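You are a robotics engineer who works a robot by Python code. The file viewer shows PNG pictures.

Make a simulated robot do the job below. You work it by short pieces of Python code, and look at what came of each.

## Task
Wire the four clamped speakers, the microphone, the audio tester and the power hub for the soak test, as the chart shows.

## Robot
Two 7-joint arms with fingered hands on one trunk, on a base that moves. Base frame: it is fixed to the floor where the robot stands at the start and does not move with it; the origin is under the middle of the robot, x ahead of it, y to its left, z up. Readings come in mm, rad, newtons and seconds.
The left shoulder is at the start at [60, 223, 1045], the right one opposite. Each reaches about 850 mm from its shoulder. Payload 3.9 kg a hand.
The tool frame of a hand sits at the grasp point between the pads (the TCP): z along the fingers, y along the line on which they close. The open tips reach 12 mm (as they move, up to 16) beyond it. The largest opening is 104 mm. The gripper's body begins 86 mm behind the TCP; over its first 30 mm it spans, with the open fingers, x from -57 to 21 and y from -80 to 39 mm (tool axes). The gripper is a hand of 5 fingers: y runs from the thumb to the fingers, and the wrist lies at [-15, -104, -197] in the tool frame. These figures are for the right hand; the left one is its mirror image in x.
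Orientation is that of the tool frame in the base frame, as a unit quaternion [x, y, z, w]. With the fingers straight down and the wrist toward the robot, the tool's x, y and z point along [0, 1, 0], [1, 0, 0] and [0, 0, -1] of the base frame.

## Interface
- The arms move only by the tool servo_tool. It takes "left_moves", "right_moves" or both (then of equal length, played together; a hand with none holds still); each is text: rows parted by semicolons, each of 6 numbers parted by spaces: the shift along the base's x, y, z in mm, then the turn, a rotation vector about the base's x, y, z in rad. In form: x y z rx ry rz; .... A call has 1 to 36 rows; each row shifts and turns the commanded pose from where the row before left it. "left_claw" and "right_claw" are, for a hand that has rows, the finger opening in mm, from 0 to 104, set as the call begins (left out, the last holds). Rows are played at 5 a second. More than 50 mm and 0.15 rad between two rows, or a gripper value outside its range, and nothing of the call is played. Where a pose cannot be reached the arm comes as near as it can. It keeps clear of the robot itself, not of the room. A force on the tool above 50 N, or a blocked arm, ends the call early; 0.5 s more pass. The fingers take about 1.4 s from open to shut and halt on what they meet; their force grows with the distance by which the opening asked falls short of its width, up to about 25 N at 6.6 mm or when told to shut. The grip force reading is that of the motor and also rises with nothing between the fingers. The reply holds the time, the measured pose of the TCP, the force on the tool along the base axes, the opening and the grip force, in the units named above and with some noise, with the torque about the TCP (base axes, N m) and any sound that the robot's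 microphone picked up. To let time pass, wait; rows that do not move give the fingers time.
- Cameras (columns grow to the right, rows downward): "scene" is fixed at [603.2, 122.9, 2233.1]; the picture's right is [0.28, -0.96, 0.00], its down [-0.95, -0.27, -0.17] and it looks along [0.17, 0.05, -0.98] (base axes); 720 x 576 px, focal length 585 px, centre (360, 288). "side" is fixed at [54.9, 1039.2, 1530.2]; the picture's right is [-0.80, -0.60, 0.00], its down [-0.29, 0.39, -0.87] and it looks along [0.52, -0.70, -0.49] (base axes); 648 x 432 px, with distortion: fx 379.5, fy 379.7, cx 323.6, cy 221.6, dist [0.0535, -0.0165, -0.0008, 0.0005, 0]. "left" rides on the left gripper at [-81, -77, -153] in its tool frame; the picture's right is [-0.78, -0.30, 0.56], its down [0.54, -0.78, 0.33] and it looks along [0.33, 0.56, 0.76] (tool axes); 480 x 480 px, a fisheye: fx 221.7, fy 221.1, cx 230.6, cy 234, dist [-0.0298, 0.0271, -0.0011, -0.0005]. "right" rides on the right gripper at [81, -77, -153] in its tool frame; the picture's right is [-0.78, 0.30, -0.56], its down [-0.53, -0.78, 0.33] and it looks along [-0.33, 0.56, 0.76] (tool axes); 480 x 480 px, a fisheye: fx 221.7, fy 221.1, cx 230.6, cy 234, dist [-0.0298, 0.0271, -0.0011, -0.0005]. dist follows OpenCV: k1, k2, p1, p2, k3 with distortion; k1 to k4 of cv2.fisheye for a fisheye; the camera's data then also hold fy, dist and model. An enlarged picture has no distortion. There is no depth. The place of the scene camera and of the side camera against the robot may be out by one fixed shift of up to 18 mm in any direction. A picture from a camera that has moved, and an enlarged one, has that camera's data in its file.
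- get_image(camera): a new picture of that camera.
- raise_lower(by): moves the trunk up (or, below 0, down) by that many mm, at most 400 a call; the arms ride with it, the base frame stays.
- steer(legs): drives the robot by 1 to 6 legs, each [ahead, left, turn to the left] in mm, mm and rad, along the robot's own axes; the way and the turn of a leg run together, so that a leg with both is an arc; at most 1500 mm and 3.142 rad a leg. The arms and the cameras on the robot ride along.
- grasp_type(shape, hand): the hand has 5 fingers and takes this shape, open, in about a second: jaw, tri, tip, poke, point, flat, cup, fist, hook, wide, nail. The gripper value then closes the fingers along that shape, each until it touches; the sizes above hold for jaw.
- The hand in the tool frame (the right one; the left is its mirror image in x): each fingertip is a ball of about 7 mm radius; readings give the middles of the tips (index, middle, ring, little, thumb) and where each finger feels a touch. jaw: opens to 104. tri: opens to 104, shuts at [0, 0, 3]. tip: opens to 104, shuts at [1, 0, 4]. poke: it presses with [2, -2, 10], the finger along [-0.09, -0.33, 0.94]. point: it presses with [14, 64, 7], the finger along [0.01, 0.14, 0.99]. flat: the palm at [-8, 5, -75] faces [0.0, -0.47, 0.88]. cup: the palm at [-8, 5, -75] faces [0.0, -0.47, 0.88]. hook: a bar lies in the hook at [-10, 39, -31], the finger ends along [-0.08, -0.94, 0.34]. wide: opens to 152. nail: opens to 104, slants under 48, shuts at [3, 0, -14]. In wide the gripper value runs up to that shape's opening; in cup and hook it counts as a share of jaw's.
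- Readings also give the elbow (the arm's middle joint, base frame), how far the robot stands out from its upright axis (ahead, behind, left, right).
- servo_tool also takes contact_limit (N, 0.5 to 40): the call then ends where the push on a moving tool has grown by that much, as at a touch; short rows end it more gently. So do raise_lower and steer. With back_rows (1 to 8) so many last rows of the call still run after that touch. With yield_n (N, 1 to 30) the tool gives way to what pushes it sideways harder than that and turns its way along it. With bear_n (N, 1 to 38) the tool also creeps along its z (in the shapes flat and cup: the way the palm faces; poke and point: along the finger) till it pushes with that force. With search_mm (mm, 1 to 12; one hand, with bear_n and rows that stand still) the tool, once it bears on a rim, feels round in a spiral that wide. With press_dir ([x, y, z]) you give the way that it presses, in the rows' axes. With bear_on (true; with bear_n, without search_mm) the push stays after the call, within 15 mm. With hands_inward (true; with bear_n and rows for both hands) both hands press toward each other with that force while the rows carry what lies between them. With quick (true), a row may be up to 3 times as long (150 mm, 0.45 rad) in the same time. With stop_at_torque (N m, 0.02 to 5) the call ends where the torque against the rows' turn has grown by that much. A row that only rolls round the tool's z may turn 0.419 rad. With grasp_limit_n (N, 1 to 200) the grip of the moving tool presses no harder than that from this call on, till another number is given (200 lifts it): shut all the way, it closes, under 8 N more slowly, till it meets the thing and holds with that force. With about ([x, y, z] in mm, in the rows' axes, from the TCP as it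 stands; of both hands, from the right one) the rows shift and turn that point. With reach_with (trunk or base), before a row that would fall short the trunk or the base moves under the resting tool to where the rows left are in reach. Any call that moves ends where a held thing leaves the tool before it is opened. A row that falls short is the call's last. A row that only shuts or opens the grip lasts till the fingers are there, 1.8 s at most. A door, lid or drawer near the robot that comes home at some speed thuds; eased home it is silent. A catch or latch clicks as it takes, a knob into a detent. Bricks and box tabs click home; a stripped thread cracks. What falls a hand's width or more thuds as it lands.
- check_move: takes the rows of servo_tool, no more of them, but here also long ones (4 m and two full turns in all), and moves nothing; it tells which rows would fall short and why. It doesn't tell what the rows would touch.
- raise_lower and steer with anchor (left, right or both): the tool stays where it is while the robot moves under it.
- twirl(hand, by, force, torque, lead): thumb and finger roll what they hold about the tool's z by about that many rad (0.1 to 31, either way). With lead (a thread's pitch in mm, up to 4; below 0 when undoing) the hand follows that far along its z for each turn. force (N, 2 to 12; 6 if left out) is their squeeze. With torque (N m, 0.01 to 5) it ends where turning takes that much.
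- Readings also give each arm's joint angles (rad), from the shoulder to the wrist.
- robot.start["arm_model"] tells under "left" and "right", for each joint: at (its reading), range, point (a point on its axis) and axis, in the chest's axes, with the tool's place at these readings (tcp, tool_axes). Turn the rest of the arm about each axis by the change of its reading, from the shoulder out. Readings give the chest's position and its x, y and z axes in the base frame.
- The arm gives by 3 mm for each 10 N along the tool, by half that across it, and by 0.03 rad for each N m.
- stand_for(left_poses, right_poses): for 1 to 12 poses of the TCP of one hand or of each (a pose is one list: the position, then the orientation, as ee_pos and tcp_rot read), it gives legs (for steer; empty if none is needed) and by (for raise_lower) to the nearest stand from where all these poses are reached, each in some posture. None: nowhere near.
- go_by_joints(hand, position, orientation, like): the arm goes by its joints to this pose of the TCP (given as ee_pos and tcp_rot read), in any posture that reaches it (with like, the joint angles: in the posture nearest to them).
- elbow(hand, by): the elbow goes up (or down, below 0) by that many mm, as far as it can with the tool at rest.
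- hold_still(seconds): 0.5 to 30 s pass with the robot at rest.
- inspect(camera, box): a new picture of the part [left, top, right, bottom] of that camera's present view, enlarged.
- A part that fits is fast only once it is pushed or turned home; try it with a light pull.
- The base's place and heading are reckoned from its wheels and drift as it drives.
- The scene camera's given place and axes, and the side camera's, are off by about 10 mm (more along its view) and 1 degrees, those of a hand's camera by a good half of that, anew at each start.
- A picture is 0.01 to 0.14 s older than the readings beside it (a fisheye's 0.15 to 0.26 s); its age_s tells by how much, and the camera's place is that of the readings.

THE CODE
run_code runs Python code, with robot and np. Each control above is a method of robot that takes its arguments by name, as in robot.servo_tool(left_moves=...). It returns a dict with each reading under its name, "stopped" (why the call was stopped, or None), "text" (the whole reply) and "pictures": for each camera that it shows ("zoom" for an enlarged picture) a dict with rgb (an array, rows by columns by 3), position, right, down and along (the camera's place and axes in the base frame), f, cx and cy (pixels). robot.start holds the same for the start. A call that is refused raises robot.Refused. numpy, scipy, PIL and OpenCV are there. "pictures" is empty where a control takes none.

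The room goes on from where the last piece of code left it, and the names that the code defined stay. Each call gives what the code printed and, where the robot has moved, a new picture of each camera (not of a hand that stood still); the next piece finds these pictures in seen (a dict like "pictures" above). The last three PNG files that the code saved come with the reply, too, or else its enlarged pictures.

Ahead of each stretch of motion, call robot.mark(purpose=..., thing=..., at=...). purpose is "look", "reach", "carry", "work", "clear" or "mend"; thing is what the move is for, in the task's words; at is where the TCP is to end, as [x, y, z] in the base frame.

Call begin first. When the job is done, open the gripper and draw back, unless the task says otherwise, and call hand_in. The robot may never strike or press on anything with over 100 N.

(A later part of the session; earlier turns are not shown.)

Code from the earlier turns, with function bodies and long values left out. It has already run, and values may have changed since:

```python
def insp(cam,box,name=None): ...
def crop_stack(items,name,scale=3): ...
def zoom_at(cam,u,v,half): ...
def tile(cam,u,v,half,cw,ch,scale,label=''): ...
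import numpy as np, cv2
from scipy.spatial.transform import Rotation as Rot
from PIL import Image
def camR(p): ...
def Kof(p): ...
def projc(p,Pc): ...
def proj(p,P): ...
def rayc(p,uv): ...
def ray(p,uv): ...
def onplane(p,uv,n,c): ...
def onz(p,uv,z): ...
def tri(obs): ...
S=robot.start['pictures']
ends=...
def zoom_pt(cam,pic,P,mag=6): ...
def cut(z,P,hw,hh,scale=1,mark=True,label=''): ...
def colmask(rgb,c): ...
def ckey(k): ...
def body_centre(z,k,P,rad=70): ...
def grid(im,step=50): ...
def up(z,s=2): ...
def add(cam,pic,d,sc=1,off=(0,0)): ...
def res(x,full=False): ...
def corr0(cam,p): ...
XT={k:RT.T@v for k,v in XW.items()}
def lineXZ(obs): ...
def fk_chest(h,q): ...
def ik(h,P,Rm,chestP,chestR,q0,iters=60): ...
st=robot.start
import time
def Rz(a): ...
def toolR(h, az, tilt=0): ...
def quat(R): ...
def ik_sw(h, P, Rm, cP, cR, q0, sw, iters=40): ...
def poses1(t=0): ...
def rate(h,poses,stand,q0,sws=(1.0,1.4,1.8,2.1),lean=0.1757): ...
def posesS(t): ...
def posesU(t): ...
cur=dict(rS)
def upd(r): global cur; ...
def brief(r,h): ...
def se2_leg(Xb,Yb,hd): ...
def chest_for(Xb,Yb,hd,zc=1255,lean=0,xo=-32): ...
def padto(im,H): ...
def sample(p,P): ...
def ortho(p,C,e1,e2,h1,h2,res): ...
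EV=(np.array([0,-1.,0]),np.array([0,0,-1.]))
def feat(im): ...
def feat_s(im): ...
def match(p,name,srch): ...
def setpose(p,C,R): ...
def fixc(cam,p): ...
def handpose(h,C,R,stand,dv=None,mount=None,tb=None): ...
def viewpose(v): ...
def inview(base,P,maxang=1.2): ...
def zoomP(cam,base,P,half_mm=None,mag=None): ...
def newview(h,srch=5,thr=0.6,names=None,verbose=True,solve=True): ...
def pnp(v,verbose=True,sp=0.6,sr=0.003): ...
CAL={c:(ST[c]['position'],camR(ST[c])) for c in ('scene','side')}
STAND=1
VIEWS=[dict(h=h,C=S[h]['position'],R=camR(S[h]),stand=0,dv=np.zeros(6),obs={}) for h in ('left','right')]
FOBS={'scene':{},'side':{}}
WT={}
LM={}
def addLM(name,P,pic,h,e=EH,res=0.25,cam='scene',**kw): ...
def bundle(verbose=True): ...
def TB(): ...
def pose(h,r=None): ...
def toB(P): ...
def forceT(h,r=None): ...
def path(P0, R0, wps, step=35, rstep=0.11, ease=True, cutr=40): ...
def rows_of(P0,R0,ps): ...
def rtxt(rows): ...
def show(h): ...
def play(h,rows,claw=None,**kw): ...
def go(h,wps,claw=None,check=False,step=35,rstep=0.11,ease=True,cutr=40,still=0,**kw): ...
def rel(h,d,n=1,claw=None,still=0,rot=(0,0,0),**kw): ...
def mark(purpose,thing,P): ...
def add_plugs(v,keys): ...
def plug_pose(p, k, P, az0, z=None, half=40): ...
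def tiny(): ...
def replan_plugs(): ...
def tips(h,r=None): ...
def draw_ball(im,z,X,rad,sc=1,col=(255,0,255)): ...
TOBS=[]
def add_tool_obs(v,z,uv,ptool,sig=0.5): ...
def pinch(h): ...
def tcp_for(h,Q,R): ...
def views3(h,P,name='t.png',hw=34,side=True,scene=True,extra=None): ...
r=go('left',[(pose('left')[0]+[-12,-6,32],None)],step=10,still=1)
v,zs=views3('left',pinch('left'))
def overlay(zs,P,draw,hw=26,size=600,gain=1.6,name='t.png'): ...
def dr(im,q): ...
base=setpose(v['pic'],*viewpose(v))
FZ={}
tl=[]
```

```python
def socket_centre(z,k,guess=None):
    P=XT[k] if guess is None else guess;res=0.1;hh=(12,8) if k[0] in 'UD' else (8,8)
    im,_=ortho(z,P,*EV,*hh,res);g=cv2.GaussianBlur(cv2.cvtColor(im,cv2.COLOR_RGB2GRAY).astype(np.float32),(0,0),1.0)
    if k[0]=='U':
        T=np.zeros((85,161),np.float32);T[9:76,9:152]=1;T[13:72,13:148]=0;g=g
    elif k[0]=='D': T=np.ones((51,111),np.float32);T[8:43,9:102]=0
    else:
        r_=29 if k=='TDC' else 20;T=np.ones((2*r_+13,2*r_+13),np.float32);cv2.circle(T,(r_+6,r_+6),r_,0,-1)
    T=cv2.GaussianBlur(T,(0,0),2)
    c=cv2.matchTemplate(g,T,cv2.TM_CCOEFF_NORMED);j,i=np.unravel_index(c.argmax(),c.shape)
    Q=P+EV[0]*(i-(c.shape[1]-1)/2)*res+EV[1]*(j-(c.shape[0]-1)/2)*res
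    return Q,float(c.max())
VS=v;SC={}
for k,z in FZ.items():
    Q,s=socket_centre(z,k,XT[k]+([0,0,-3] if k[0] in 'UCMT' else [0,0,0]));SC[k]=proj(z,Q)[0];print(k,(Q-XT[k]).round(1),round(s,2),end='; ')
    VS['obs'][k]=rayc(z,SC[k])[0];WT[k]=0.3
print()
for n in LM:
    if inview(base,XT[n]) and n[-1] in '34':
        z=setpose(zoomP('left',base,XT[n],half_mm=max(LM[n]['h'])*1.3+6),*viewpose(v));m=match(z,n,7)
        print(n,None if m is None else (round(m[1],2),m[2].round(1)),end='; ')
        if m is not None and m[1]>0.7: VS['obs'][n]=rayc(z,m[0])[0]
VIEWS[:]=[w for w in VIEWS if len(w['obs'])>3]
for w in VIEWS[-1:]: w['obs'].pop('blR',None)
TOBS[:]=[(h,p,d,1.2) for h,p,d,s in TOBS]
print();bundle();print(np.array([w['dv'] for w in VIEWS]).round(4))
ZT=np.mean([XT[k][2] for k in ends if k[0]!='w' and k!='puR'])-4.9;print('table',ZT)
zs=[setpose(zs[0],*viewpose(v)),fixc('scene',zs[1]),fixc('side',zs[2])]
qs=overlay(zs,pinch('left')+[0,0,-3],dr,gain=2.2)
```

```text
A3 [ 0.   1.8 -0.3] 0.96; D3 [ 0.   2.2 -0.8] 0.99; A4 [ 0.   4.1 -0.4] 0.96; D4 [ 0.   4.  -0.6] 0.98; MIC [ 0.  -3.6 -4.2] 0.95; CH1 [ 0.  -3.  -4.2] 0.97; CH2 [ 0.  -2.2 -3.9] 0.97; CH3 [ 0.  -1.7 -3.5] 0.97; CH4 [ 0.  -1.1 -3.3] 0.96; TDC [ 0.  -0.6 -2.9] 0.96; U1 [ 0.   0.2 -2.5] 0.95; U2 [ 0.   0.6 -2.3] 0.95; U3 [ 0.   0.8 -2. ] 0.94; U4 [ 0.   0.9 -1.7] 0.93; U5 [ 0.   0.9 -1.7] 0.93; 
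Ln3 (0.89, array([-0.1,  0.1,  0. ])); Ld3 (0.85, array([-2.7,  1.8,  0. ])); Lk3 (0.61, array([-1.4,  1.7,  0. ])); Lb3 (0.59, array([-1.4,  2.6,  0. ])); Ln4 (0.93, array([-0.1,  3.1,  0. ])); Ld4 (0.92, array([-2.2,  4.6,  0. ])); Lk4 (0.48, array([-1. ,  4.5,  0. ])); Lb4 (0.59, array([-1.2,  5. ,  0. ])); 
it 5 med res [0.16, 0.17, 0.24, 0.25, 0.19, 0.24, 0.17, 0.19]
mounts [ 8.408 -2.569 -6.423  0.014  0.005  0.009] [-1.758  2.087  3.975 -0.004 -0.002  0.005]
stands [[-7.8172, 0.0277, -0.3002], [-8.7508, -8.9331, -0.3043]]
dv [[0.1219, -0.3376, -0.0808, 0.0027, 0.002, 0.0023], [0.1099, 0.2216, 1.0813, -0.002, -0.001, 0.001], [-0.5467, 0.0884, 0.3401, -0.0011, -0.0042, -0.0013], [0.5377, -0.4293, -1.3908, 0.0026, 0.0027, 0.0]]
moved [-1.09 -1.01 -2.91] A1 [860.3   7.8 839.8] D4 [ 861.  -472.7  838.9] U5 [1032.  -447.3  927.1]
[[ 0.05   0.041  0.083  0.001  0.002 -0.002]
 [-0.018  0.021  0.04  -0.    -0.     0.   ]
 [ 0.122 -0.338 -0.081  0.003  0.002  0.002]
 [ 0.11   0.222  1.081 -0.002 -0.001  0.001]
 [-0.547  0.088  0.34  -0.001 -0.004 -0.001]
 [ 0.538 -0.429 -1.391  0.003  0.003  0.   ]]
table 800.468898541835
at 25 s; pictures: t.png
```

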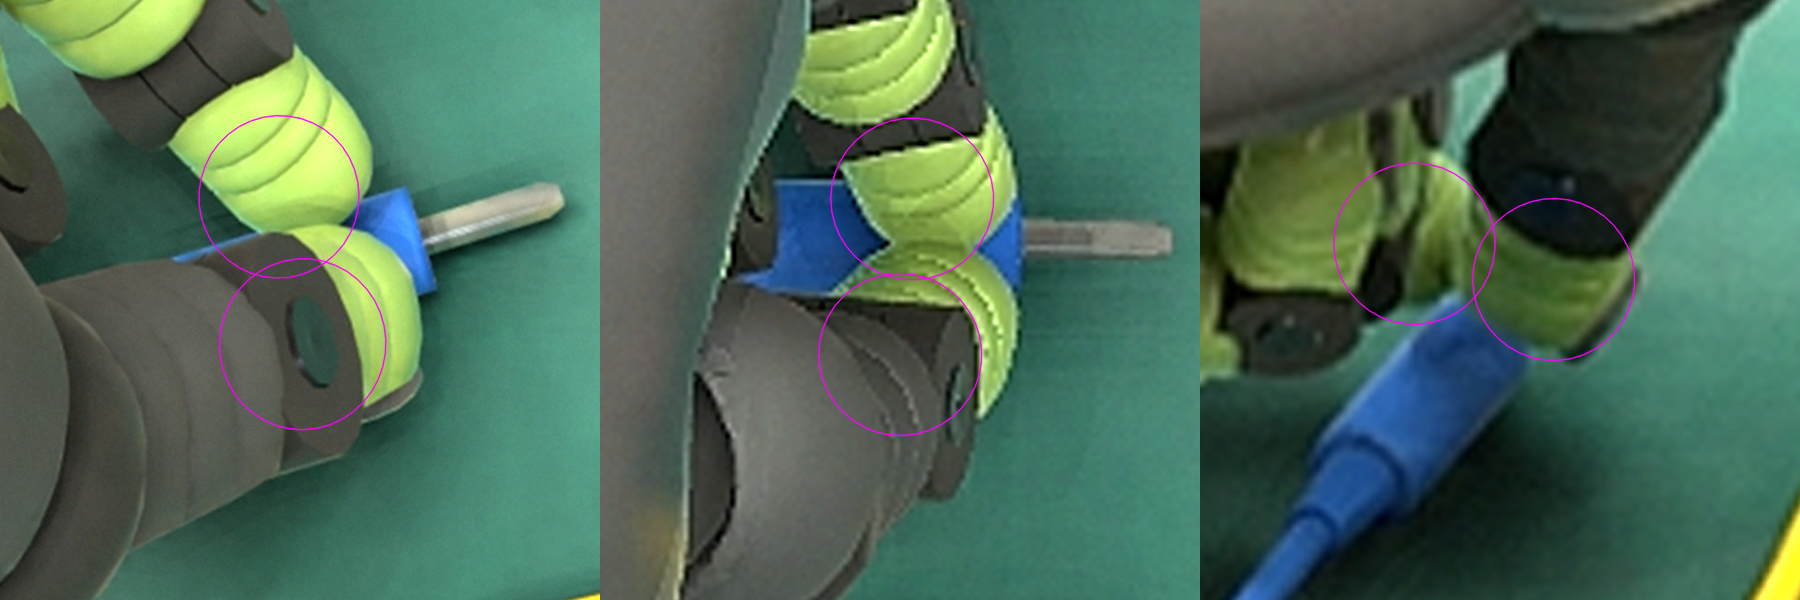

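```python
def bundle2(verbose=True,sf=0.015,sv_=(0.5,0.003),apply=True):
    cnt={}
    for o in list(FOBS.values())+[v['obs'] for v in VIEWS]:
        for n in o: cnt[n]=cnt.get(n,0)+1
    ns=[n for n in cnt];ix={n:i for i,n in enumerate(ns)};nS=len(CAL['st']);nV=len(VIEWS)
    fc=['scene','side'];oF=24;oS=28;oV=oS+3*nS;oX=oV+6*nV
    x0=np.r_[np.zeros(12),CAL['mleft'],CAL['mright'],np.zeros(4),np.ravel(CAL['st']),np.ravel([v['dv'] for v in VIEWS]),np.ravel([XT[n] for n in ns])]
    groups=[(FOBS[c]) for c in fc]+[v['obs'] for v in VIEWS];gc=[0,1]+[2 if v['h']=='left' else 3 for v in VIEWS]
    G=[(np.array([ix[n] for n in o],int),np.array([o[n] for n in o]).reshape(-1,3),np.array([WT.get(n,0.4) for n in o])) for o in groups]
    X00=x0[oX:].copy()
    def poses(x):
        P=[(CAL[c][0]+x[6*i:6*i+3],CAL[c][1]@Rot.from_rotvec(x[6*i+3:6*i+6]).as_matrix().T) for i,c in enumerate(fc)]
        for j,v in enumerate(VIEWS):
            P.append(handpose(v['h'],v['C'],v['R'],None,x[oV+6*j:oV+6*j+6],x[12:18] if v['h']=='left' else x[18:24],x[oS+3*v['stand']:oS+3*v['stand']+3]))
        return P
    def fsc(D,s): D=D*[1+s,1+s,1];return D/np.linalg.norm(D,axis=-1,keepdims=True)
    flat=[[n for n in ns if n[:-1]==p] for p in('Ln','Ld','Lk','Lb','A','D','U')]
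    W=[None,1]
    def f(x,raw=False):
        X=x[oX:].reshape(-1,3);E=[]
        for (C,R),(ii,D,w),c in zip(poses(x),G,gc):
            if len(ii)==0: E.append(np.zeros((0,3)));continue
            d=X[ii]-C;e=np.cross(d,fsc(D,x[oF+c])@R)
            E.append(e if raw else e/(w*np.clip(np.linalg.norm(d,axis=1)/450,0.7,1.3))[:,None])
        if raw: return E
        e=np.concatenate(E)
        if W[0] is None: W[0]=1/np.sqrt(1+(e**2).sum(1,keepdims=True)/W[1])
        e=e*W[0]
        s6=np.array([6,6,6,.01,.01,.01]);sv=np.repeat(sv_,3)
        tl=[np.cross(p-(x[12:15] if h=='left' else x[18:21]),Rot.from_rotvec(x[15:18] if h=='left' else x[21:24]).apply(d))/s for h,p,d,s in TOBS]
        return np.r_[e.ravel(),np.ravel(tl),x[oF:oS]/sf,x[12:18]/s6,x[18:24]/s6,(x[oV:oX].reshape(-1,6)/sv).ravel(),(x[oX:]-X00)/30,
            (X[ix['MIC'],:2]-[1032,3])/0.02,(X[ix['U5'],0]-1032)/0.02,np.concatenate([(X[[ix[n] for n in g],2]-X[[ix[n] for n in g],2].mean())/0.15 for g in flat])]
    x=x0.copy();sc=np.ones(len(x))
    for a in [3,9,15,21]+[oV+6*j+3 for j in range(nV)]: sc[a:a+3]=0.002
    sc[oS+2:oV:3]=0.002;sc[oF:oS]=0.002
    for it in range(8):
        W[0]=None;W[1]=[100,20,6,6,6,6,6,6][it];r0=f(x);J=np.empty((len(r0),len(x)))
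        for k in range(len(x)):
            y=x.copy();y[k]+=0.01*sc[k];J[:,k]=(f(y)-r0)/0.01
        dx=np.linalg.solve(J.T@J+1e-4*np.eye(len(x)),-J.T@r0);x=x+dx*sc
        if it>1 and np.abs(dx).max()<0.05: break
    E=f(x,True);P=poses(x);X=x[oX:].reshape(-1,3)
    if verbose:
        print('it',it,'cost',round((f(x)**2).sum(),1),'med res',[round(float(np.median(np.linalg.norm(e,axis=1))),2) for e in E if len(e)],'focal',x[oF:oS].round(4))
        print('mounts',x[12:18].round(4),x[18:24].round(4),'stands',x[oS:oV].round(4))
        print('dv',(x[oV:oX].reshape(-1,6)*[1,1,1,1000,1000,1000])[-6:].round(1).tolist())
        print('A1',X[ix['A1']].round(1),'A4',X[ix['A4']].round(1),'TDC',X[ix['TDC']].round(1),'U5',X[ix['U5']].round(1),'plug z',np.mean([X[ix[k],2] for k in ('reR','orR','yeR','grR','yeL')]).round(1))
    if apply:
        for i,c in enumerate(fc): CAL[c]=P[i]
        CAL['mleft']=x[12:18];CAL['mright']=x[18:24];CAL['st']=list(x[oS:oV].reshape(-1,3))
        for j,v in enumerate(VIEWS): v['dv']=x[oV+6*j:oV+6*j+6]
        for n in ns: XT[n]=X[ix[n]].copy()
bundle2(apply=False);bundle2(sf=1e-5,apply=False);bundle2(sf=1e-5,sv_=(3,0.01),apply=False)
tiny()
```

```text
it 5 cost 125.2 med res [0.15, 0.17, 0.25, 0.24, 0.19, 0.15, 0.13, 0.11] focal [-0.003 -0.001 -0.002 -0.004]
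mounts [ 8.642 -2.855 -6.406  0.011  0.004  0.006] [-2.989  2.372  3.603 -0.001 -0.001  0.002] stands [-8.698  2.405 -0.304 -8.015 -6.693 -0.307]
dv [[0.1, 0.0, 0.1, 1.8, 2.1, -2.5], [-0.0, 0.0, 0.0, -0.1, -0.1, 0.2], [0.1, -0.5, -0.1, 3.5, 2.2, 3.0], [0.2, 0.3, 1.6, -1.1, 0.2, 1.7], [-0.5, 0.1, 0.5, -1.6, -4.6, -2.0], [0.4, -0.5, -2.0, 2.2, 3.0, 0.0]]
A1 [860.6   7.7 838.9] A4 [ 860.6 -442.4  838.9] TDC [1032.  -197.2  926.4] U5 [1032.  -447.2  926.5] plug z 804.9
it 5 cost 126.1 med res [0.15, 0.17, 0.25, 0.23, 0.21, 0.14, 0.13, 0.11] focal [-0. -0. -0. -0.]
mounts [ 8.457 -2.707 -5.972  0.011  0.005  0.007] [-1.247  2.477  5.009 -0.003 -0.002  0.003] stands [-8.297  2.286 -0.303 -8.507 -7.924 -0.306]
dv [[0.1, 0.1, 0.1, 1.6, 2.3, -2.4], [-0.0, 0.0, 0.0, -0.2, -0.2, 0.2], [0.1, -0.5, -0.1, 4.0, 2.1, 2.9], [0.2, 0.3, 1.5, -1.0, 0.2, 1.7], [-0.5, 0.1, 0.5, -1.6, -4.8, -1.9], [0.4, -0.5, -2.0, 2.0, 2.9, 0.1]]
A1 [860.4   7.8 838.7] A4 [ 860.4 -443.   838.6] TDC [1032.  -197.4  926.4] U5 [1032.  -447.7  926.5] plug z 804.6
it 5 cost 61.4 med res [0.12, 0.15, 0.24, 0.21, 0.14, 0.08, 0.03, 0.04] focal [ 0.  0.  0. -0.]
mounts [ 6.973 -2.24  -5.585  0.006  0.006  0.001] [-0.554  0.023  3.3   -0.001 -0.002 -0.002] stands [-6.79   4.433 -0.31  -5.391 -3.134 -0.314]
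dv [[0.1, 0.5, -0.0, 3.5, 2.4, -0.6], [-0.1, 0.0, 0.8, -1.4, -2.2, -1.6], [0.8, -2.1, 0.9, 3.0, -0.0, 3.8], [-0.5, 1.4, 2.4, 2.6, 3.0, 2.5], [-1.5, -0.2, 0.7, -1.7, -2.0, -2.8], [0.9, -1.1, -4.2, 0.1, -1.0, -0.1]]
A1 [860.5   7.8 839.2] A4 [ 860.2 -442.7  839.1] TDC [1032.1 -197.3  926.3] U5 [1032.  -447.5  926.3] plug z 805.3
at 25 s; pictures: t.png
```

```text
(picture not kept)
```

```python
def nomcam(h):
    P=np.array(cur[h+'_ee_pos']);R=Rot.from_quat(cur[h+'_tcp_rot']).as_matrix();return P,R
P,R=nomcam('left')
print('in tool',R.T@(VS['C']-P),'start',Rot.from_quat(st['left_tcp_rot']).as_matrix().T@(S['left']['position']-st['left_ee_pos']))
for i in range(4):
    p=robot.get_image(camera='left')['pictures']['left'];print(p['position'],p['along'],p['age_s'])
print(VS['C'])
r=upd(robot.hold_still(seconds=0.5));show('left');print(cur['left_fingertips'])
p=robot.get_image(camera='left')['pictures']['left'];print(p['position'],p['along'],p['age_s'])
for k in ('A3','A4','U1','CH1'):
    z=setpose(zoomP('left',base,XT[k],mag=6),*viewpose(VS));Q,s=socket_centre(z,k);print(k,proj(z,Q)[0]-SC[k],z['cx']-FZ[k]['cx'],z['cy']-FZ[k]['cy'],(Q-XT[k]).round(1))
tiny()
```

```text
in tool [ -81.127  -77.066 -154.909] start [ -79.634  -76.9   -153.375]
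[770.8  10.4 996.8] [ 0.548  0.122 -0.828] 0.227
[770.8  10.4 996.8] [ 0.548  0.122 -0.828] 0.227
[770.8  10.4 996.8] [ 0.548  0.122 -0.828] 0.227
[770.8  10.4 996.8] [ 0.548  0.122 -0.828] 0.227
[770.8  10.4 996.8]
 P [ 807.4 -227.7  824. ] az -89.9 pitch 27.0 roll 0.3 F [-0.8 -0.7  0.2] w 0.2 gf 19.7 margin 0.65 j1 elbow [ 425.  -12. 1014.]
[[-2.3, 6.0, 4.0], [7.9, -3.2, -50.9], [25.6, -6.9, -58.7], [36.2, -7.5, -64.6], [2.1, -2.7, 1.7]]
[770.9   9.8 996.8] [ 0.548  0.124 -0.827] 0.206
A3 [ -4.953 -17.672] -11.599999999999998 -11.800000000000011 [ 0.  -1.1  1. ]
A4 [  6.634 -13.55 ] -3.1999999999999886 -8.0 [ 0.  -2.8  1.2]
U1 [ -9.485 -17.835] -8.0 1.5 [ 0.  -0.9  3.1]
CH1 [-5.936 -4.402] -1.6000000000000227 -1.6000000000000227 [0.  1.  2.9]
at 25 s; pictures: scene, side, t.png
```

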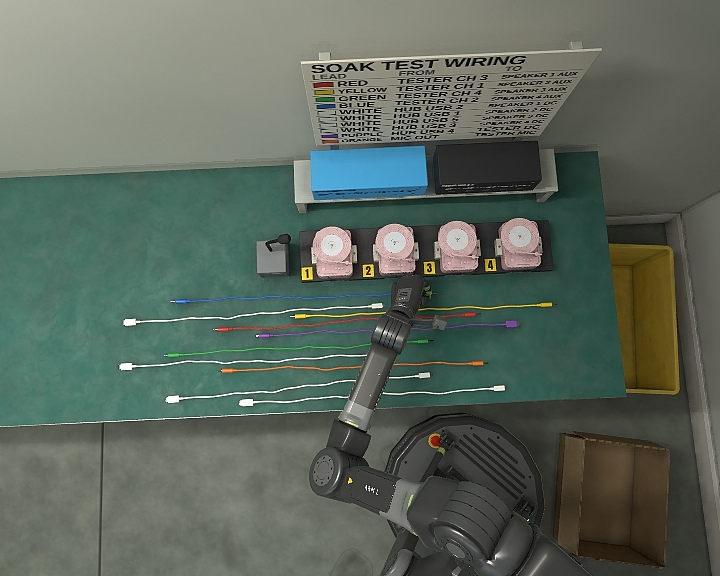

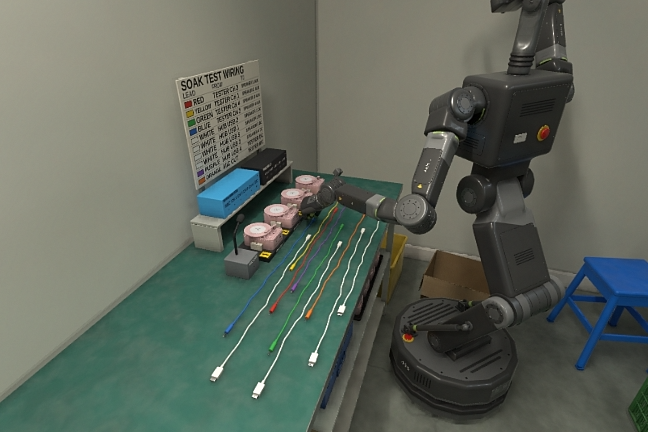

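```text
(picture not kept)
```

```python
import inspect as _i
lib5=r'''
SOCK=['A1','D1','A2','D2','A3','D3','A4','D4','MIC','CH1','CH2','CH3','CH4','TDC','U1','U2','U3','U4','U5','MO']
FILLED=set()
def newview(h,srch=4,verbose=False,keep=True,maxd=480):
    p=robot.get_image(camera=h)['pictures'][h]
    v=dict(h=h,C=p['position'],R=camR(p),stand=STAND,dv=np.zeros(6),obs={},pic=p)
    base=setpose(p,*viewpose(v));out=[];zc={}
    def vis(P,nrm,mn):
        d=base['position']-P;L=np.linalg.norm(d)
        if not inview(base,P,1.15) or d@nrm/L<mn or L>maxd: return False
        u,w=proj(base,P)[0];return HANDMASK[h][int(np.clip(w,0,479)),int(np.clip(u,0,479))]==0
    for n,L in LM.items():
        if not vis(XT[n],np.array([0,0,1.]),0.33): continue
        try: zc[n]=zoomP(h,base,XT[n],half_mm=max(L['h'])*1.2+srch)
        except robot.Refused: pass
    for k in SOCK:
        if k in FILLED or not vis(XT[k],np.array([-1.,0,0]),0.25): continue
        try: zc[k]=zoomP(h,base,XT[k],half_mm=18)
        except robot.Refused: pass
    for rep in range(2):
        v['obs']={};out=[]
        for n,z in zc.items():
            z=setpose(z,*viewpose(v))
            if n in LM:
                m=match(z,n,srch if rep==0 else 2.5)
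                if m is not None and m[1]>0.62: v['obs'][n]=rayc(z,m[0])[0];out.append(n)
            else:
                Q,s=socket_centre(z,n,srch if rep==0 else 2)
                if s>0.85: v['obs'][n]=rayc(z,proj(z,Q)[0])[0];out.append(n)
        pnp(v,False,1.0,0.004)
    if keep and len(v['obs'])>3: VIEWS.append(v)
    if len(v['obs']):
        C,R=viewpose(v);e=np.array([np.linalg.norm(np.cross(XT[n]-C,d@R)) for n,d in v['obs'].items()])
        print('view n',len(e),'dv',(v['dv']*[1,1,1,1e3,1e3,1e3]).round(1),'res med %.2f max %.2f'%(np.median(e),e.max()),out if verbose else '')
    else: print('view: no landmarks')
    return v
def socket_centre(z,k,srch=4):
    P=XT[k];res=0.1
    if k[0]=='U': T=np.zeros((85,161),np.float32);T[8:77,8:153]=1;T[12:73,12:149]=0
    elif k[0]=='D': T=np.ones((51,111),np.float32);T[8:43,8:103]=0
    else:
        r_=29 if k=='TDC' else 20;T=np.ones((2*r_+13,2*r_+13),np.float32);cv2.circle(T,(r_+6,r_+6),r_,0,-1)
    im,ok=ortho(z,P,*EV,(T.shape[1]-1)/20+srch,(T.shape[0]-1)/20+srch,res)
    g=cv2.GaussianBlur(cv2.cvtColor(im,cv2.COLOR_RGB2GRAY).astype(np.float32),(0,0),1.0)
    T=cv2.GaussianBlur(T,(0,0),2)
    c=cv2.matchTemplate(g,T,cv2.TM_CCOEFF_NORMED);j,i=np.unravel_index(c.argmax(),c.shape)
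    if i in(0,c.shape[1]-1) or j in(0,c.shape[0]-1) or ok.mean()<0.9: return P,0
    return P+EV[0]*(i-(c.shape[1]-1)/2)*res+EV[1]*(j-(c.shape[0]-1)/2)*res,float(c.max())
def settle(s=0.5): return upd(robot.hold_still(seconds=s))
def zviews(h,P,hw=30,v=None,cams=('scene','side')):
    if v is None: v=newview(h)
    zs=[setpose(zoomP(h,setpose(v['pic'],*viewpose(v)),P,half_mm=hw),*viewpose(v))]
    for c in cams: zs.append(fixc(c,zoomP(c,fixc(c,S[c]),P,mag=6)))
    return v,zs
'''
exec(lib5)
HANDMASK={}
m=np.zeros((480,480),np.uint8);cv2.fillPoly(m,[np.array([(0,270),(45,278),(100,235),(135,200),(165,195),(215,245),(240,290),(205,318),(150,305),(110,365),(75,425),(0,480)])],1);HANDMASK['left']=m
HANDMASK['right']=np.roll(m[:,::-1],-19,1)|m[:,::-1]
VS['loose']=True
v=newview('left',srch=6,verbose=True)
src=r'''
def bundle(verbose=True,apply=True):
    cnt={}
    for o in list(FOBS.values())+[v['obs'] for v in VIEWS]:
        for n in o: cnt[n]=cnt.get(n,0)+1
    ns=[n for n in cnt];ix={n:i for i,n in enumerate(ns)};nS=len(CAL['st']);nV=len(VIEWS)
    fc=['scene','side'];oS=24;oV=oS+3*nS;oX=oV+6*nV
    x0=np.r_[np.zeros(12),CAL['mleft'],CAL['mright'],np.ravel(CAL['st']),np.ravel([v['dv'] for v in VIEWS]),np.ravel([XT[n] for n in ns])]
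    groups=[(FOBS[c]) for c in fc]+[v['obs'] for v in VIEWS]
    G=[(np.array([ix[n] for n in o],int),np.array([o[n] for n in o]).reshape(-1,3),np.array([WT.get(n,0.4) for n in o])) for o in groups]
    X00=x0[oX:].copy();N=len(x0)
    def gpose(x,g):
        if g<2: return CAL[fc[g]][0]+x[6*g:6*g+3],CAL[fc[g]][1]@Rot.from_rotvec(x[6*g+3:6*g+6]).as_matrix().T
        j=g-2;v=VIEWS[j];return handpose(v['h'],v['C'],v['R'],None,x[oV+6*j:oV+6*j+6],x[12:18] if v['h']=='left' else x[18:24],x[oS+3*v['stand']:oS+3*v['stand']+3])
    def gpar(g):
        if g<2: return list(range(6*g,6*g+6))
        j=g-2;v=VIEWS[j];a=12 if v['h']=='left' else 18
        return list(range(a,a+6))+list(range(oS+3*v['stand'],oS+3*v['stand']+3))+list(range(oV+6*j,oV+6*j+6))
    def gres(x,g):
        ii,D,w=G[g];C,R=gpose(x,g);d=x[oX:].reshape(-1,3)[ii]-C;Dw=D@R;return np.cross(d,Dw),Dw,np.linalg.norm(d,axis=1)
    flat=[[ix[n] for n in ns if n[:-1]==p] for p in('Ln','Ld','Lk','Lb','A','D','U')]
    SV=np.array([np.repeat((4,0.015) if v.get('loose') else (0.5,0.0025),3) for v in VIEWS])
    def pri(x):
        X=x[oX:].reshape(-1,3);s6=np.array([6,6,6,.01,.01,.01])
        tl=[np.cross(p-(x[12:15] if h=='left' else x[18:21]),Rot.from_rotvec(x[15:18] if h=='left' else x[21:24]).apply(d))/s for h,p,d,s in TOBS]
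        return np.r_[np.ravel(tl),x[12:18]/s6,x[18:24]/s6,(x[oV:oX].reshape(-1,6)/SV).ravel(),(x[oX:]-X00)/30,
            (X[ix['MIC'],:2]-[1032,3])/0.02,(X[ix['U5'],0]-1032)/0.02,np.concatenate([(X[g,2]-X[g,2].mean())/0.15 for g in flat])]
    x=x0.copy();sc=np.ones(N)
    for a in [3,9,15,21]+[oV+6*j+3 for j in range(nV)]: sc[a:a+3]=0.002
    sc[oS+2:oV:3]=0.002
    p0=pri(x);Jp=np.empty((len(p0),N))
    for k in range(N):
        y=x.copy();y[k]+=0.01*sc[k];Jp[:,k]=(pri(y)-p0)/0.01
    for it in range(8):
        H=Jp.T@Jp+1e-4*np.eye(N);b=Jp.T@pri(x);meds=[]
        for g in range(len(G)):
            ii,D,w=G[g]
            if len(ii)==0: continue
            e,Dw,L=gres(x,g);s=1/(w*np.clip(L/450,0.7,1.3));s=s/np.sqrt(1+((e*s[:,None])**2).sum(1)/[100,20,6,6,6,6,6,6][it])
            meds.append(round(float(np.median(np.linalg.norm(e,axis=1))),2))
            pp=gpar(g);cols=pp+[oX+3*i+a for i in ii for a in range(3)];J=np.zeros((len(ii),3,len(cols)))
            for c,k in enumerate(pp):
                y=x.copy();y[k]+=0.01*sc[k];J[:,:,c]=(gres(y,g)[0]-e)/0.01
            for n in range(len(ii)): J[n,:,len(pp)+3*n:len(pp)+3*n+3]=np.cross(np.eye(3),Dw[n]).T
            J=(J*s[:,None,None]).reshape(-1,len(cols));H[np.ix_(cols,cols)]+=J.T@J;b[cols]+=J.T@(e*s[:,None]).ravel()
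        dx=np.linalg.solve(H,-b);x=x+dx*sc
        if it>2 and np.abs(dx).max()<0.03: break
    X=x[oX:].reshape(-1,3)
    if verbose:
        print('BA med',meds[:2],meds[-5:],'mounts',(x[12:24].reshape(2,6)*[1,1,1,1e3,1e3,1e3]).round(1).tolist(),'stand',x[oV-3:oV].round(4))
        print(' dv',(x[oV:oX].reshape(-1,6)*[1,1,1,1000,1000,1000])[-5:].round(1).tolist())
        print(' A1',X[ix['A1']].round(1),'A4',X[ix['A4']].round(1),'U5',X[ix['U5']].round(1),'plug z',np.mean([X[ix[k],2] for k in ('reR','orR','yeR','grR','yeL')]).round(1))
    if apply:
        P=[gpose(x,0),gpose(x,1)]
        for i,c in enumerate(fc): CAL[c]=P[i]
        CAL['mleft']=x[12:18];CAL['mright']=x[18:24];CAL['st']=list(x[oS:oV].reshape(-1,3))
        for j,v in enumerate(VIEWS): v['dv']=x[oV+6*j:oV+6*j+6]
        for n in ns: XT[n]=X[ix[n]].copy()
'''
exec(src)
t0=time.time();bundle();print(time.time()-t0)
ZT=np.mean([XT[k][2] for k in ends if k[0]!='w' and k!='puR'])-4.9;print('table',ZT)
_,zs=zviews('left',pinch('left'),v=v)
qs=overlay(zs,pinch('left')+[0,0,-3],dr,gain=2.0)
```

```text
view n 21 dv [-0.9 -0.6  1.7 -2.2  6.7  1.5] res med 0.10 max 0.18 ['Ld1', 'Ld2', 'Ln3', 'Ld3', 'Ln4', 'Ld4', 'A3', 'D3', 'A4', 'D4', 'MIC', 'CH1', 'CH2', 'CH3', 'CH4', 'TDC', 'U1', 'U2', 'U3', 'U4', 'U5']
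BA med [0.14, 0.17] [0.18, 0.09, 0.1, 0.04, 0.06] mounts [[7.3, -2.5, -4.5, 9.2, 6.4, 3.7], [-2.5, 0.3, 5.7, -2.2, -3.5, -0.4]] stand [-5.588 -3.064 -0.311]
 dv [[0.1, -0.5, -0.0, 3.3, 0.4, 2.0], [0.2, 0.4, 0.8, -0.9, 0.7, 1.6], [-0.6, -0.0, -0.1, -0.9, -3.4, -2.7], [1.5, -1.4, -4.8, -0.7, -1.2, -0.7], [0.3, -0.4, -0.6, -0.3, 2.2, 0.6]]
 A1 [861.1   7.8 839.7] A4 [ 860.9 -441.4  839.6] U5 [1032.  -446.2  926.9] plug z 805.7
0.6096761226654053
table 800.8116886604453
at 25 s; pictures: t.png
```

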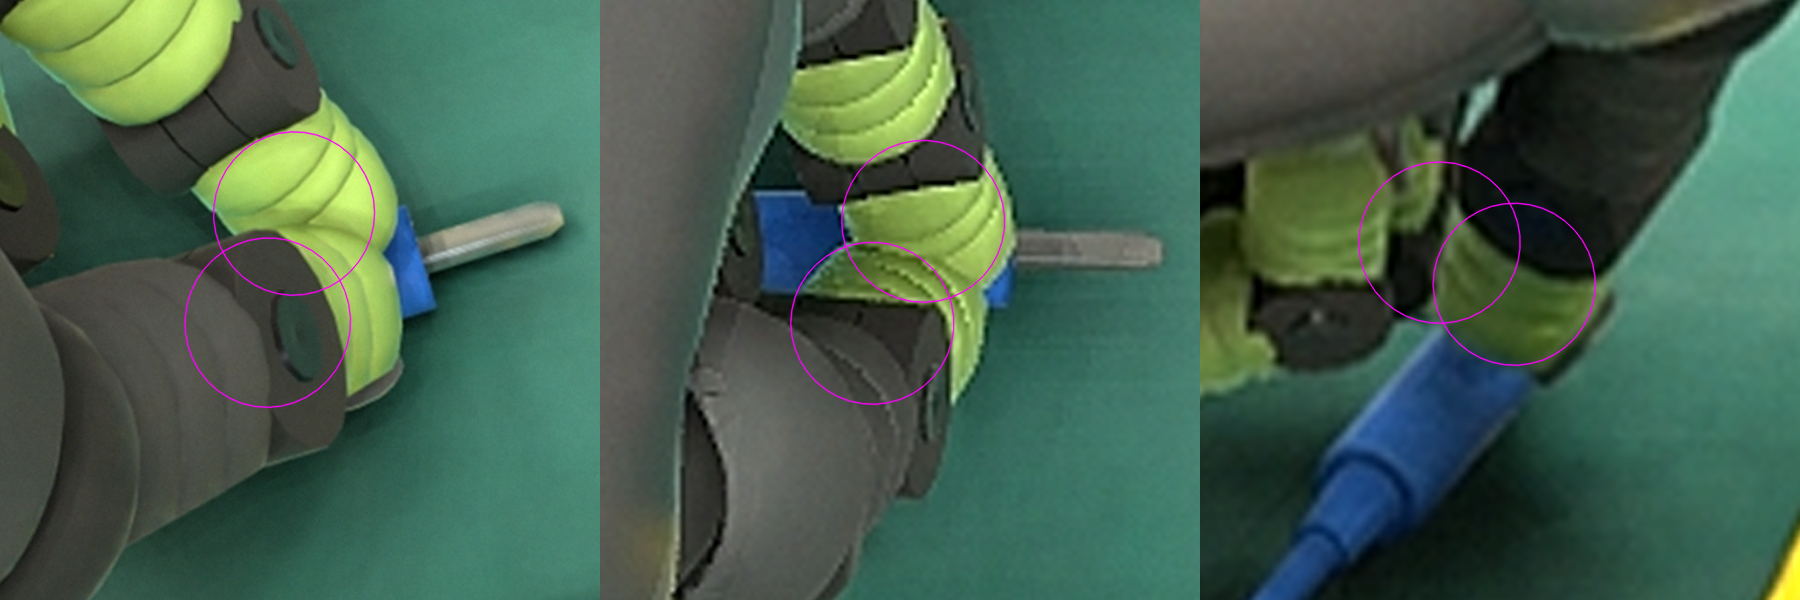

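```python
sc=zs[1];q=qs[1]
tipP=onz(q,(1163-600,250),ZT+4.9);sh=onz(q,(1013-600,248),ZT+4.9);print(tipP,sh,np.linalg.norm(tipP-sh))
a=np.array([0,-1.,0]);C=sh-a*12.5
def rd(r,h='left'):
    print(' '.join(l for l in r['text'].split('\n') if l.startswith(h+'_') and any(w in l for w in('fingertips','touch','mean','torque'))))
mark('mend','blue lead, right plug',C)
Rp=toolR('left',-np.pi/2,0.47)
Q=C+a*(-0.5);Q[2]=ZT+13
r=go('left',[(tcp_for('left',Q,Rp),Rp)],claw=17,step=2.5,ease=False,still=1,grasp_limit_n=6)
dn=(TB()[0].T@[0,0,-1]).tolist()
r=play('left',[np.zeros(6)]*8,bear_n=4,press_dir=dn,bear_on=True);rd(r);print(tips('left').round(1))
```

```text
[ 813.77  -254.368  805.712] [ 814.568 -241.277  805.712] 13.115207599049304
t 26.2 stopped None | left joints allow a turn about the tool's z of: [0.349, -1.745]
 P [ 813.5 -226.1  817.6] az -90.4 pitch 26.9 roll 0.2 F [-0.1  0.4  0.3] w 16.9 gf 0.0 margin 0.67 j1 elbow [ 432.  -10. 1008.]
t 28.0 stopped None | left joints allow a turn about the tool's z of: [0.349, -1.745]
 P [ 814.3 -225.9  812.7] az -90.2 pitch 27.2 roll 0.2 F [-0.   1.2  3.6] w 14.9 gf 0.2 margin 0.68 j1 elbow [ 431.  -11. 1009.]
left_mean force: [-0.27, 0.33, 2.28] left_wrist_torque: [-0.01, 0.07, 0.0] left_fingertips: [[-0.2, 14.8, 4.2], [10.1, -3.0, -47.6], [25.7, -7.8, -55.3], [36.5, -9.4, -61.6], [0.2, -16.2, 2.7]] left_touch: [-, -, -, -, [4.3, -18.0, 11.9]]
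[[ 829.1 -228.   809.1]
 [ 811.1 -195.2  850.4]
 [ 806.4 -177.8  850.1]
 [ 804.8 -165.3  850.8]
 [ 798.1 -227.   810.1]]
at 28 s; pictures: scene, left, side
```

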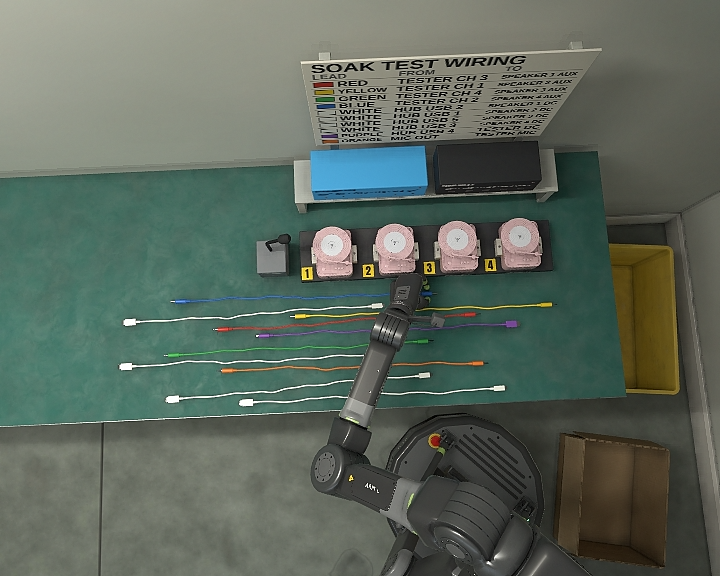

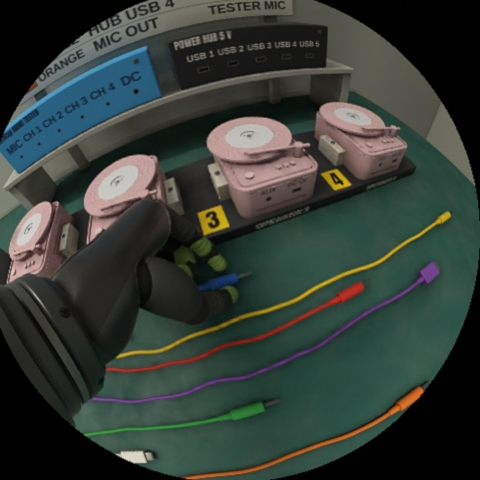

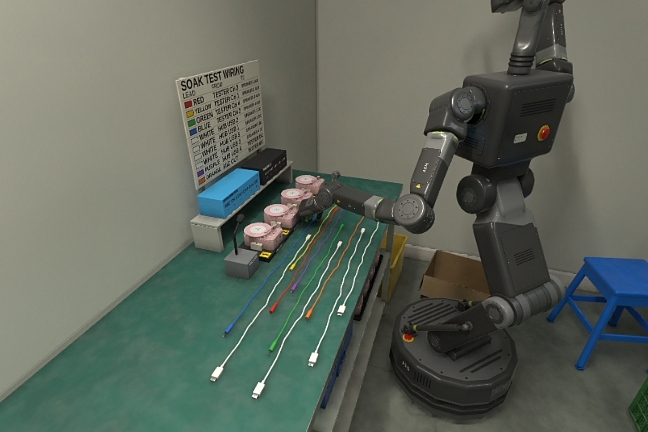

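```python
A=TB()[0]
r=play('left',[np.r_[0,0,0,A.T@[0,0.018,0]]]*3+[np.zeros(6)]*3,bear_n=5,press_dir=dn,bear_on=True);rd(r);print(tips('left')[[0,4]].round(1))
r=play('left',[np.zeros(6)]*8,claw=0,grasp_limit_n=8,bear_n=4,press_dir=dn);rd(r);print(tips('left')[[0,4]].round(1))
v,zs=zviews('left',pinch('left'));qs=overlay(zs,pinch('left')+[0,0,-3],None,gain=2.0)
```

```text
t 29.4 stopped None | left joints allow a turn about the tool's z of: [2.967, -2.793]
 P [ 815.9 -226.4  812.4] az -88.8 pitch 27.1 roll -2.5 F [1.5 0.7 4.7] w 16.6 gf 0.0 margin 0.69 j1 elbow [ 439.  -13. 1014.]
left_mean force: [1.09, 0.99, 4.27] left_wrist_torque: [0.04, -0.08, -0.01] left_fingertips: [[-0.2, 14.8, 4.2], [10.1, -3.0, -47.6], [25.7, -7.8, -55.3], [36.5, -9.4, -61.6], [0.1, -16.8, 2.9]] left_touch: [[5.0, 15.8, 9.9], -, -, -, -]
[[ 830.5 -228.5  808.1]
 [ 799.  -227.6  810.5]]
t 31.8 stopped None | left joints allow a turn about the tool's z of: [2.967, -2.793]
 P [ 815.8 -226.1  812.2] az -88.7 pitch 27.1 roll -2.9 F [1.2 0.4 4.3] w 1.4 gf 5.1 margin 0.69 j1 elbow [ 439.  -13. 1014.]
left_mean force: [0.67, 0.54, 4.18] left_wrist_torque: [0.01, -0.01, -0.02] left_fingertips: [[-1.5, 10.3, 3.8], [8.1, -3.1, -54.2], [24.4, -5.6, -60.6], [35.9, -7.0, -67.2], [0.2, -8.1, 3.1]] left_touch: [[0.6, 6.9, 6.5], -, -, -, [0.6, -2.6, 5.9]]
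[[ 825.9 -229.2  809. ]
 [ 807.5 -227.3  809.8]]
view n 20 dv [-0.1 -0.2  0.4 -1.5  2.2  0.2] res med 0.07 max 0.13
at 32 s; pictures: scene, left, side, t.png
```

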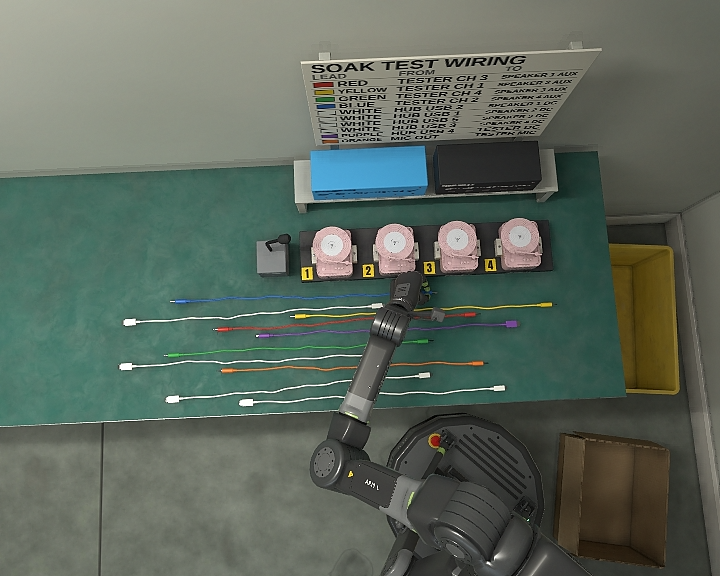

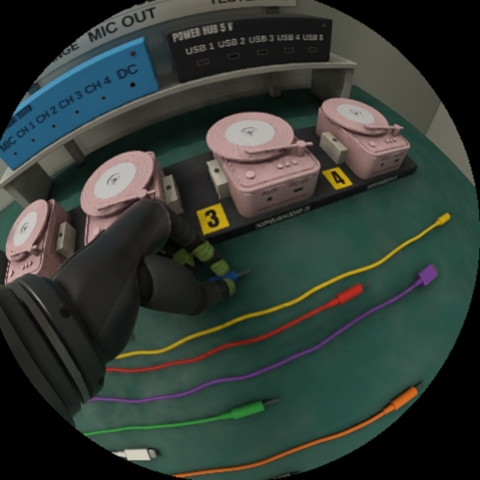

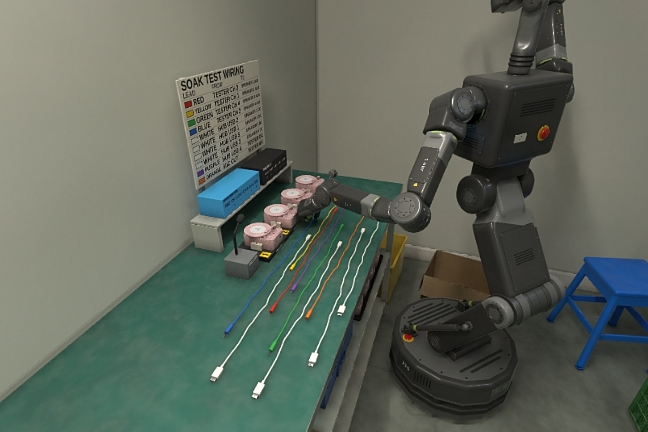

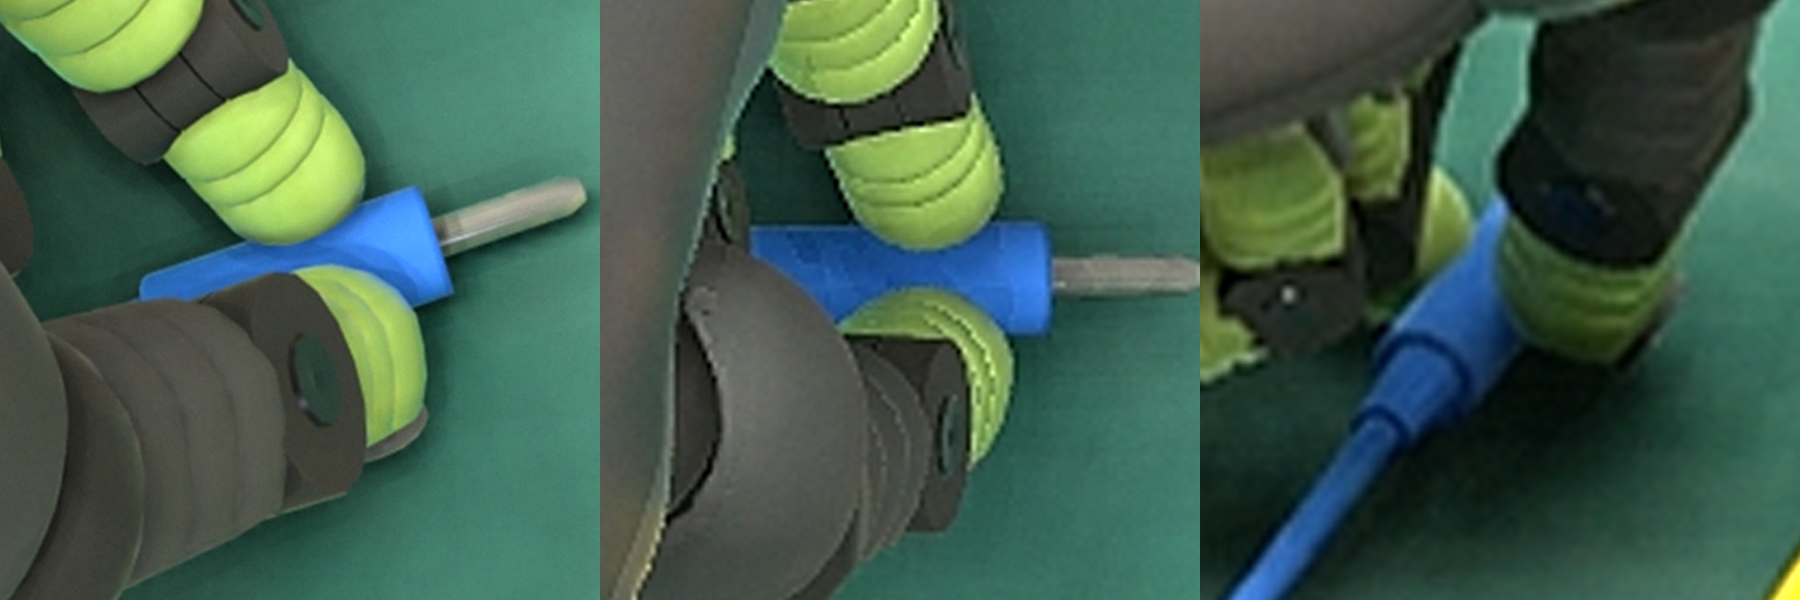

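```python
mark('carry','blue lead to SPEAKER 4 AUX',XT['A4']+[-15,0,0])
A=TB()[0]
r=play('left',[np.r_[0,0,z,0,0,0] for z in (2,3,5,8,8,6,0,0,0)]);rd(r)
v,zs=zviews('left',pinch('left'));qs=overlay(zs,pinch('left')+[0,0,-3],None,hw=34,gain=2.0)
```

```text
t 33.7 stopped None | left joints allow a turn about the tool's z of: [3.142, -2.618]
 P [ 813.2 -227.4  842.9] az -88.7 pitch 27.0 roll -3.1 F [-1.2 -0.2 -0.3] w 1.0 gf 3.5 margin 0.67 j1 elbow [ 440.   -1. 1022.]
left_mean force: [-0.35, 0.13, 0.06] left_wrist_torque: [-0.05, -0.04, -0.04] left_fingertips: [[-0.7, 9.0, 4.6], [7.7, -3.2, -55.1], [24.8, -5.3, -62.3], [36.6, -7.2, -68.0], [0.9, -9.1, 3.0]] left_touch: [[0.4, 5.0, 6.2], -, -, -, [1.4, -3.9, 5.9]]
view n 24 dv [-0.6 -0.4 -0.1 -0.3  0.9  1.8] res med 0.09 max 0.29
at 34 s; pictures: scene, left, side, t.png
```

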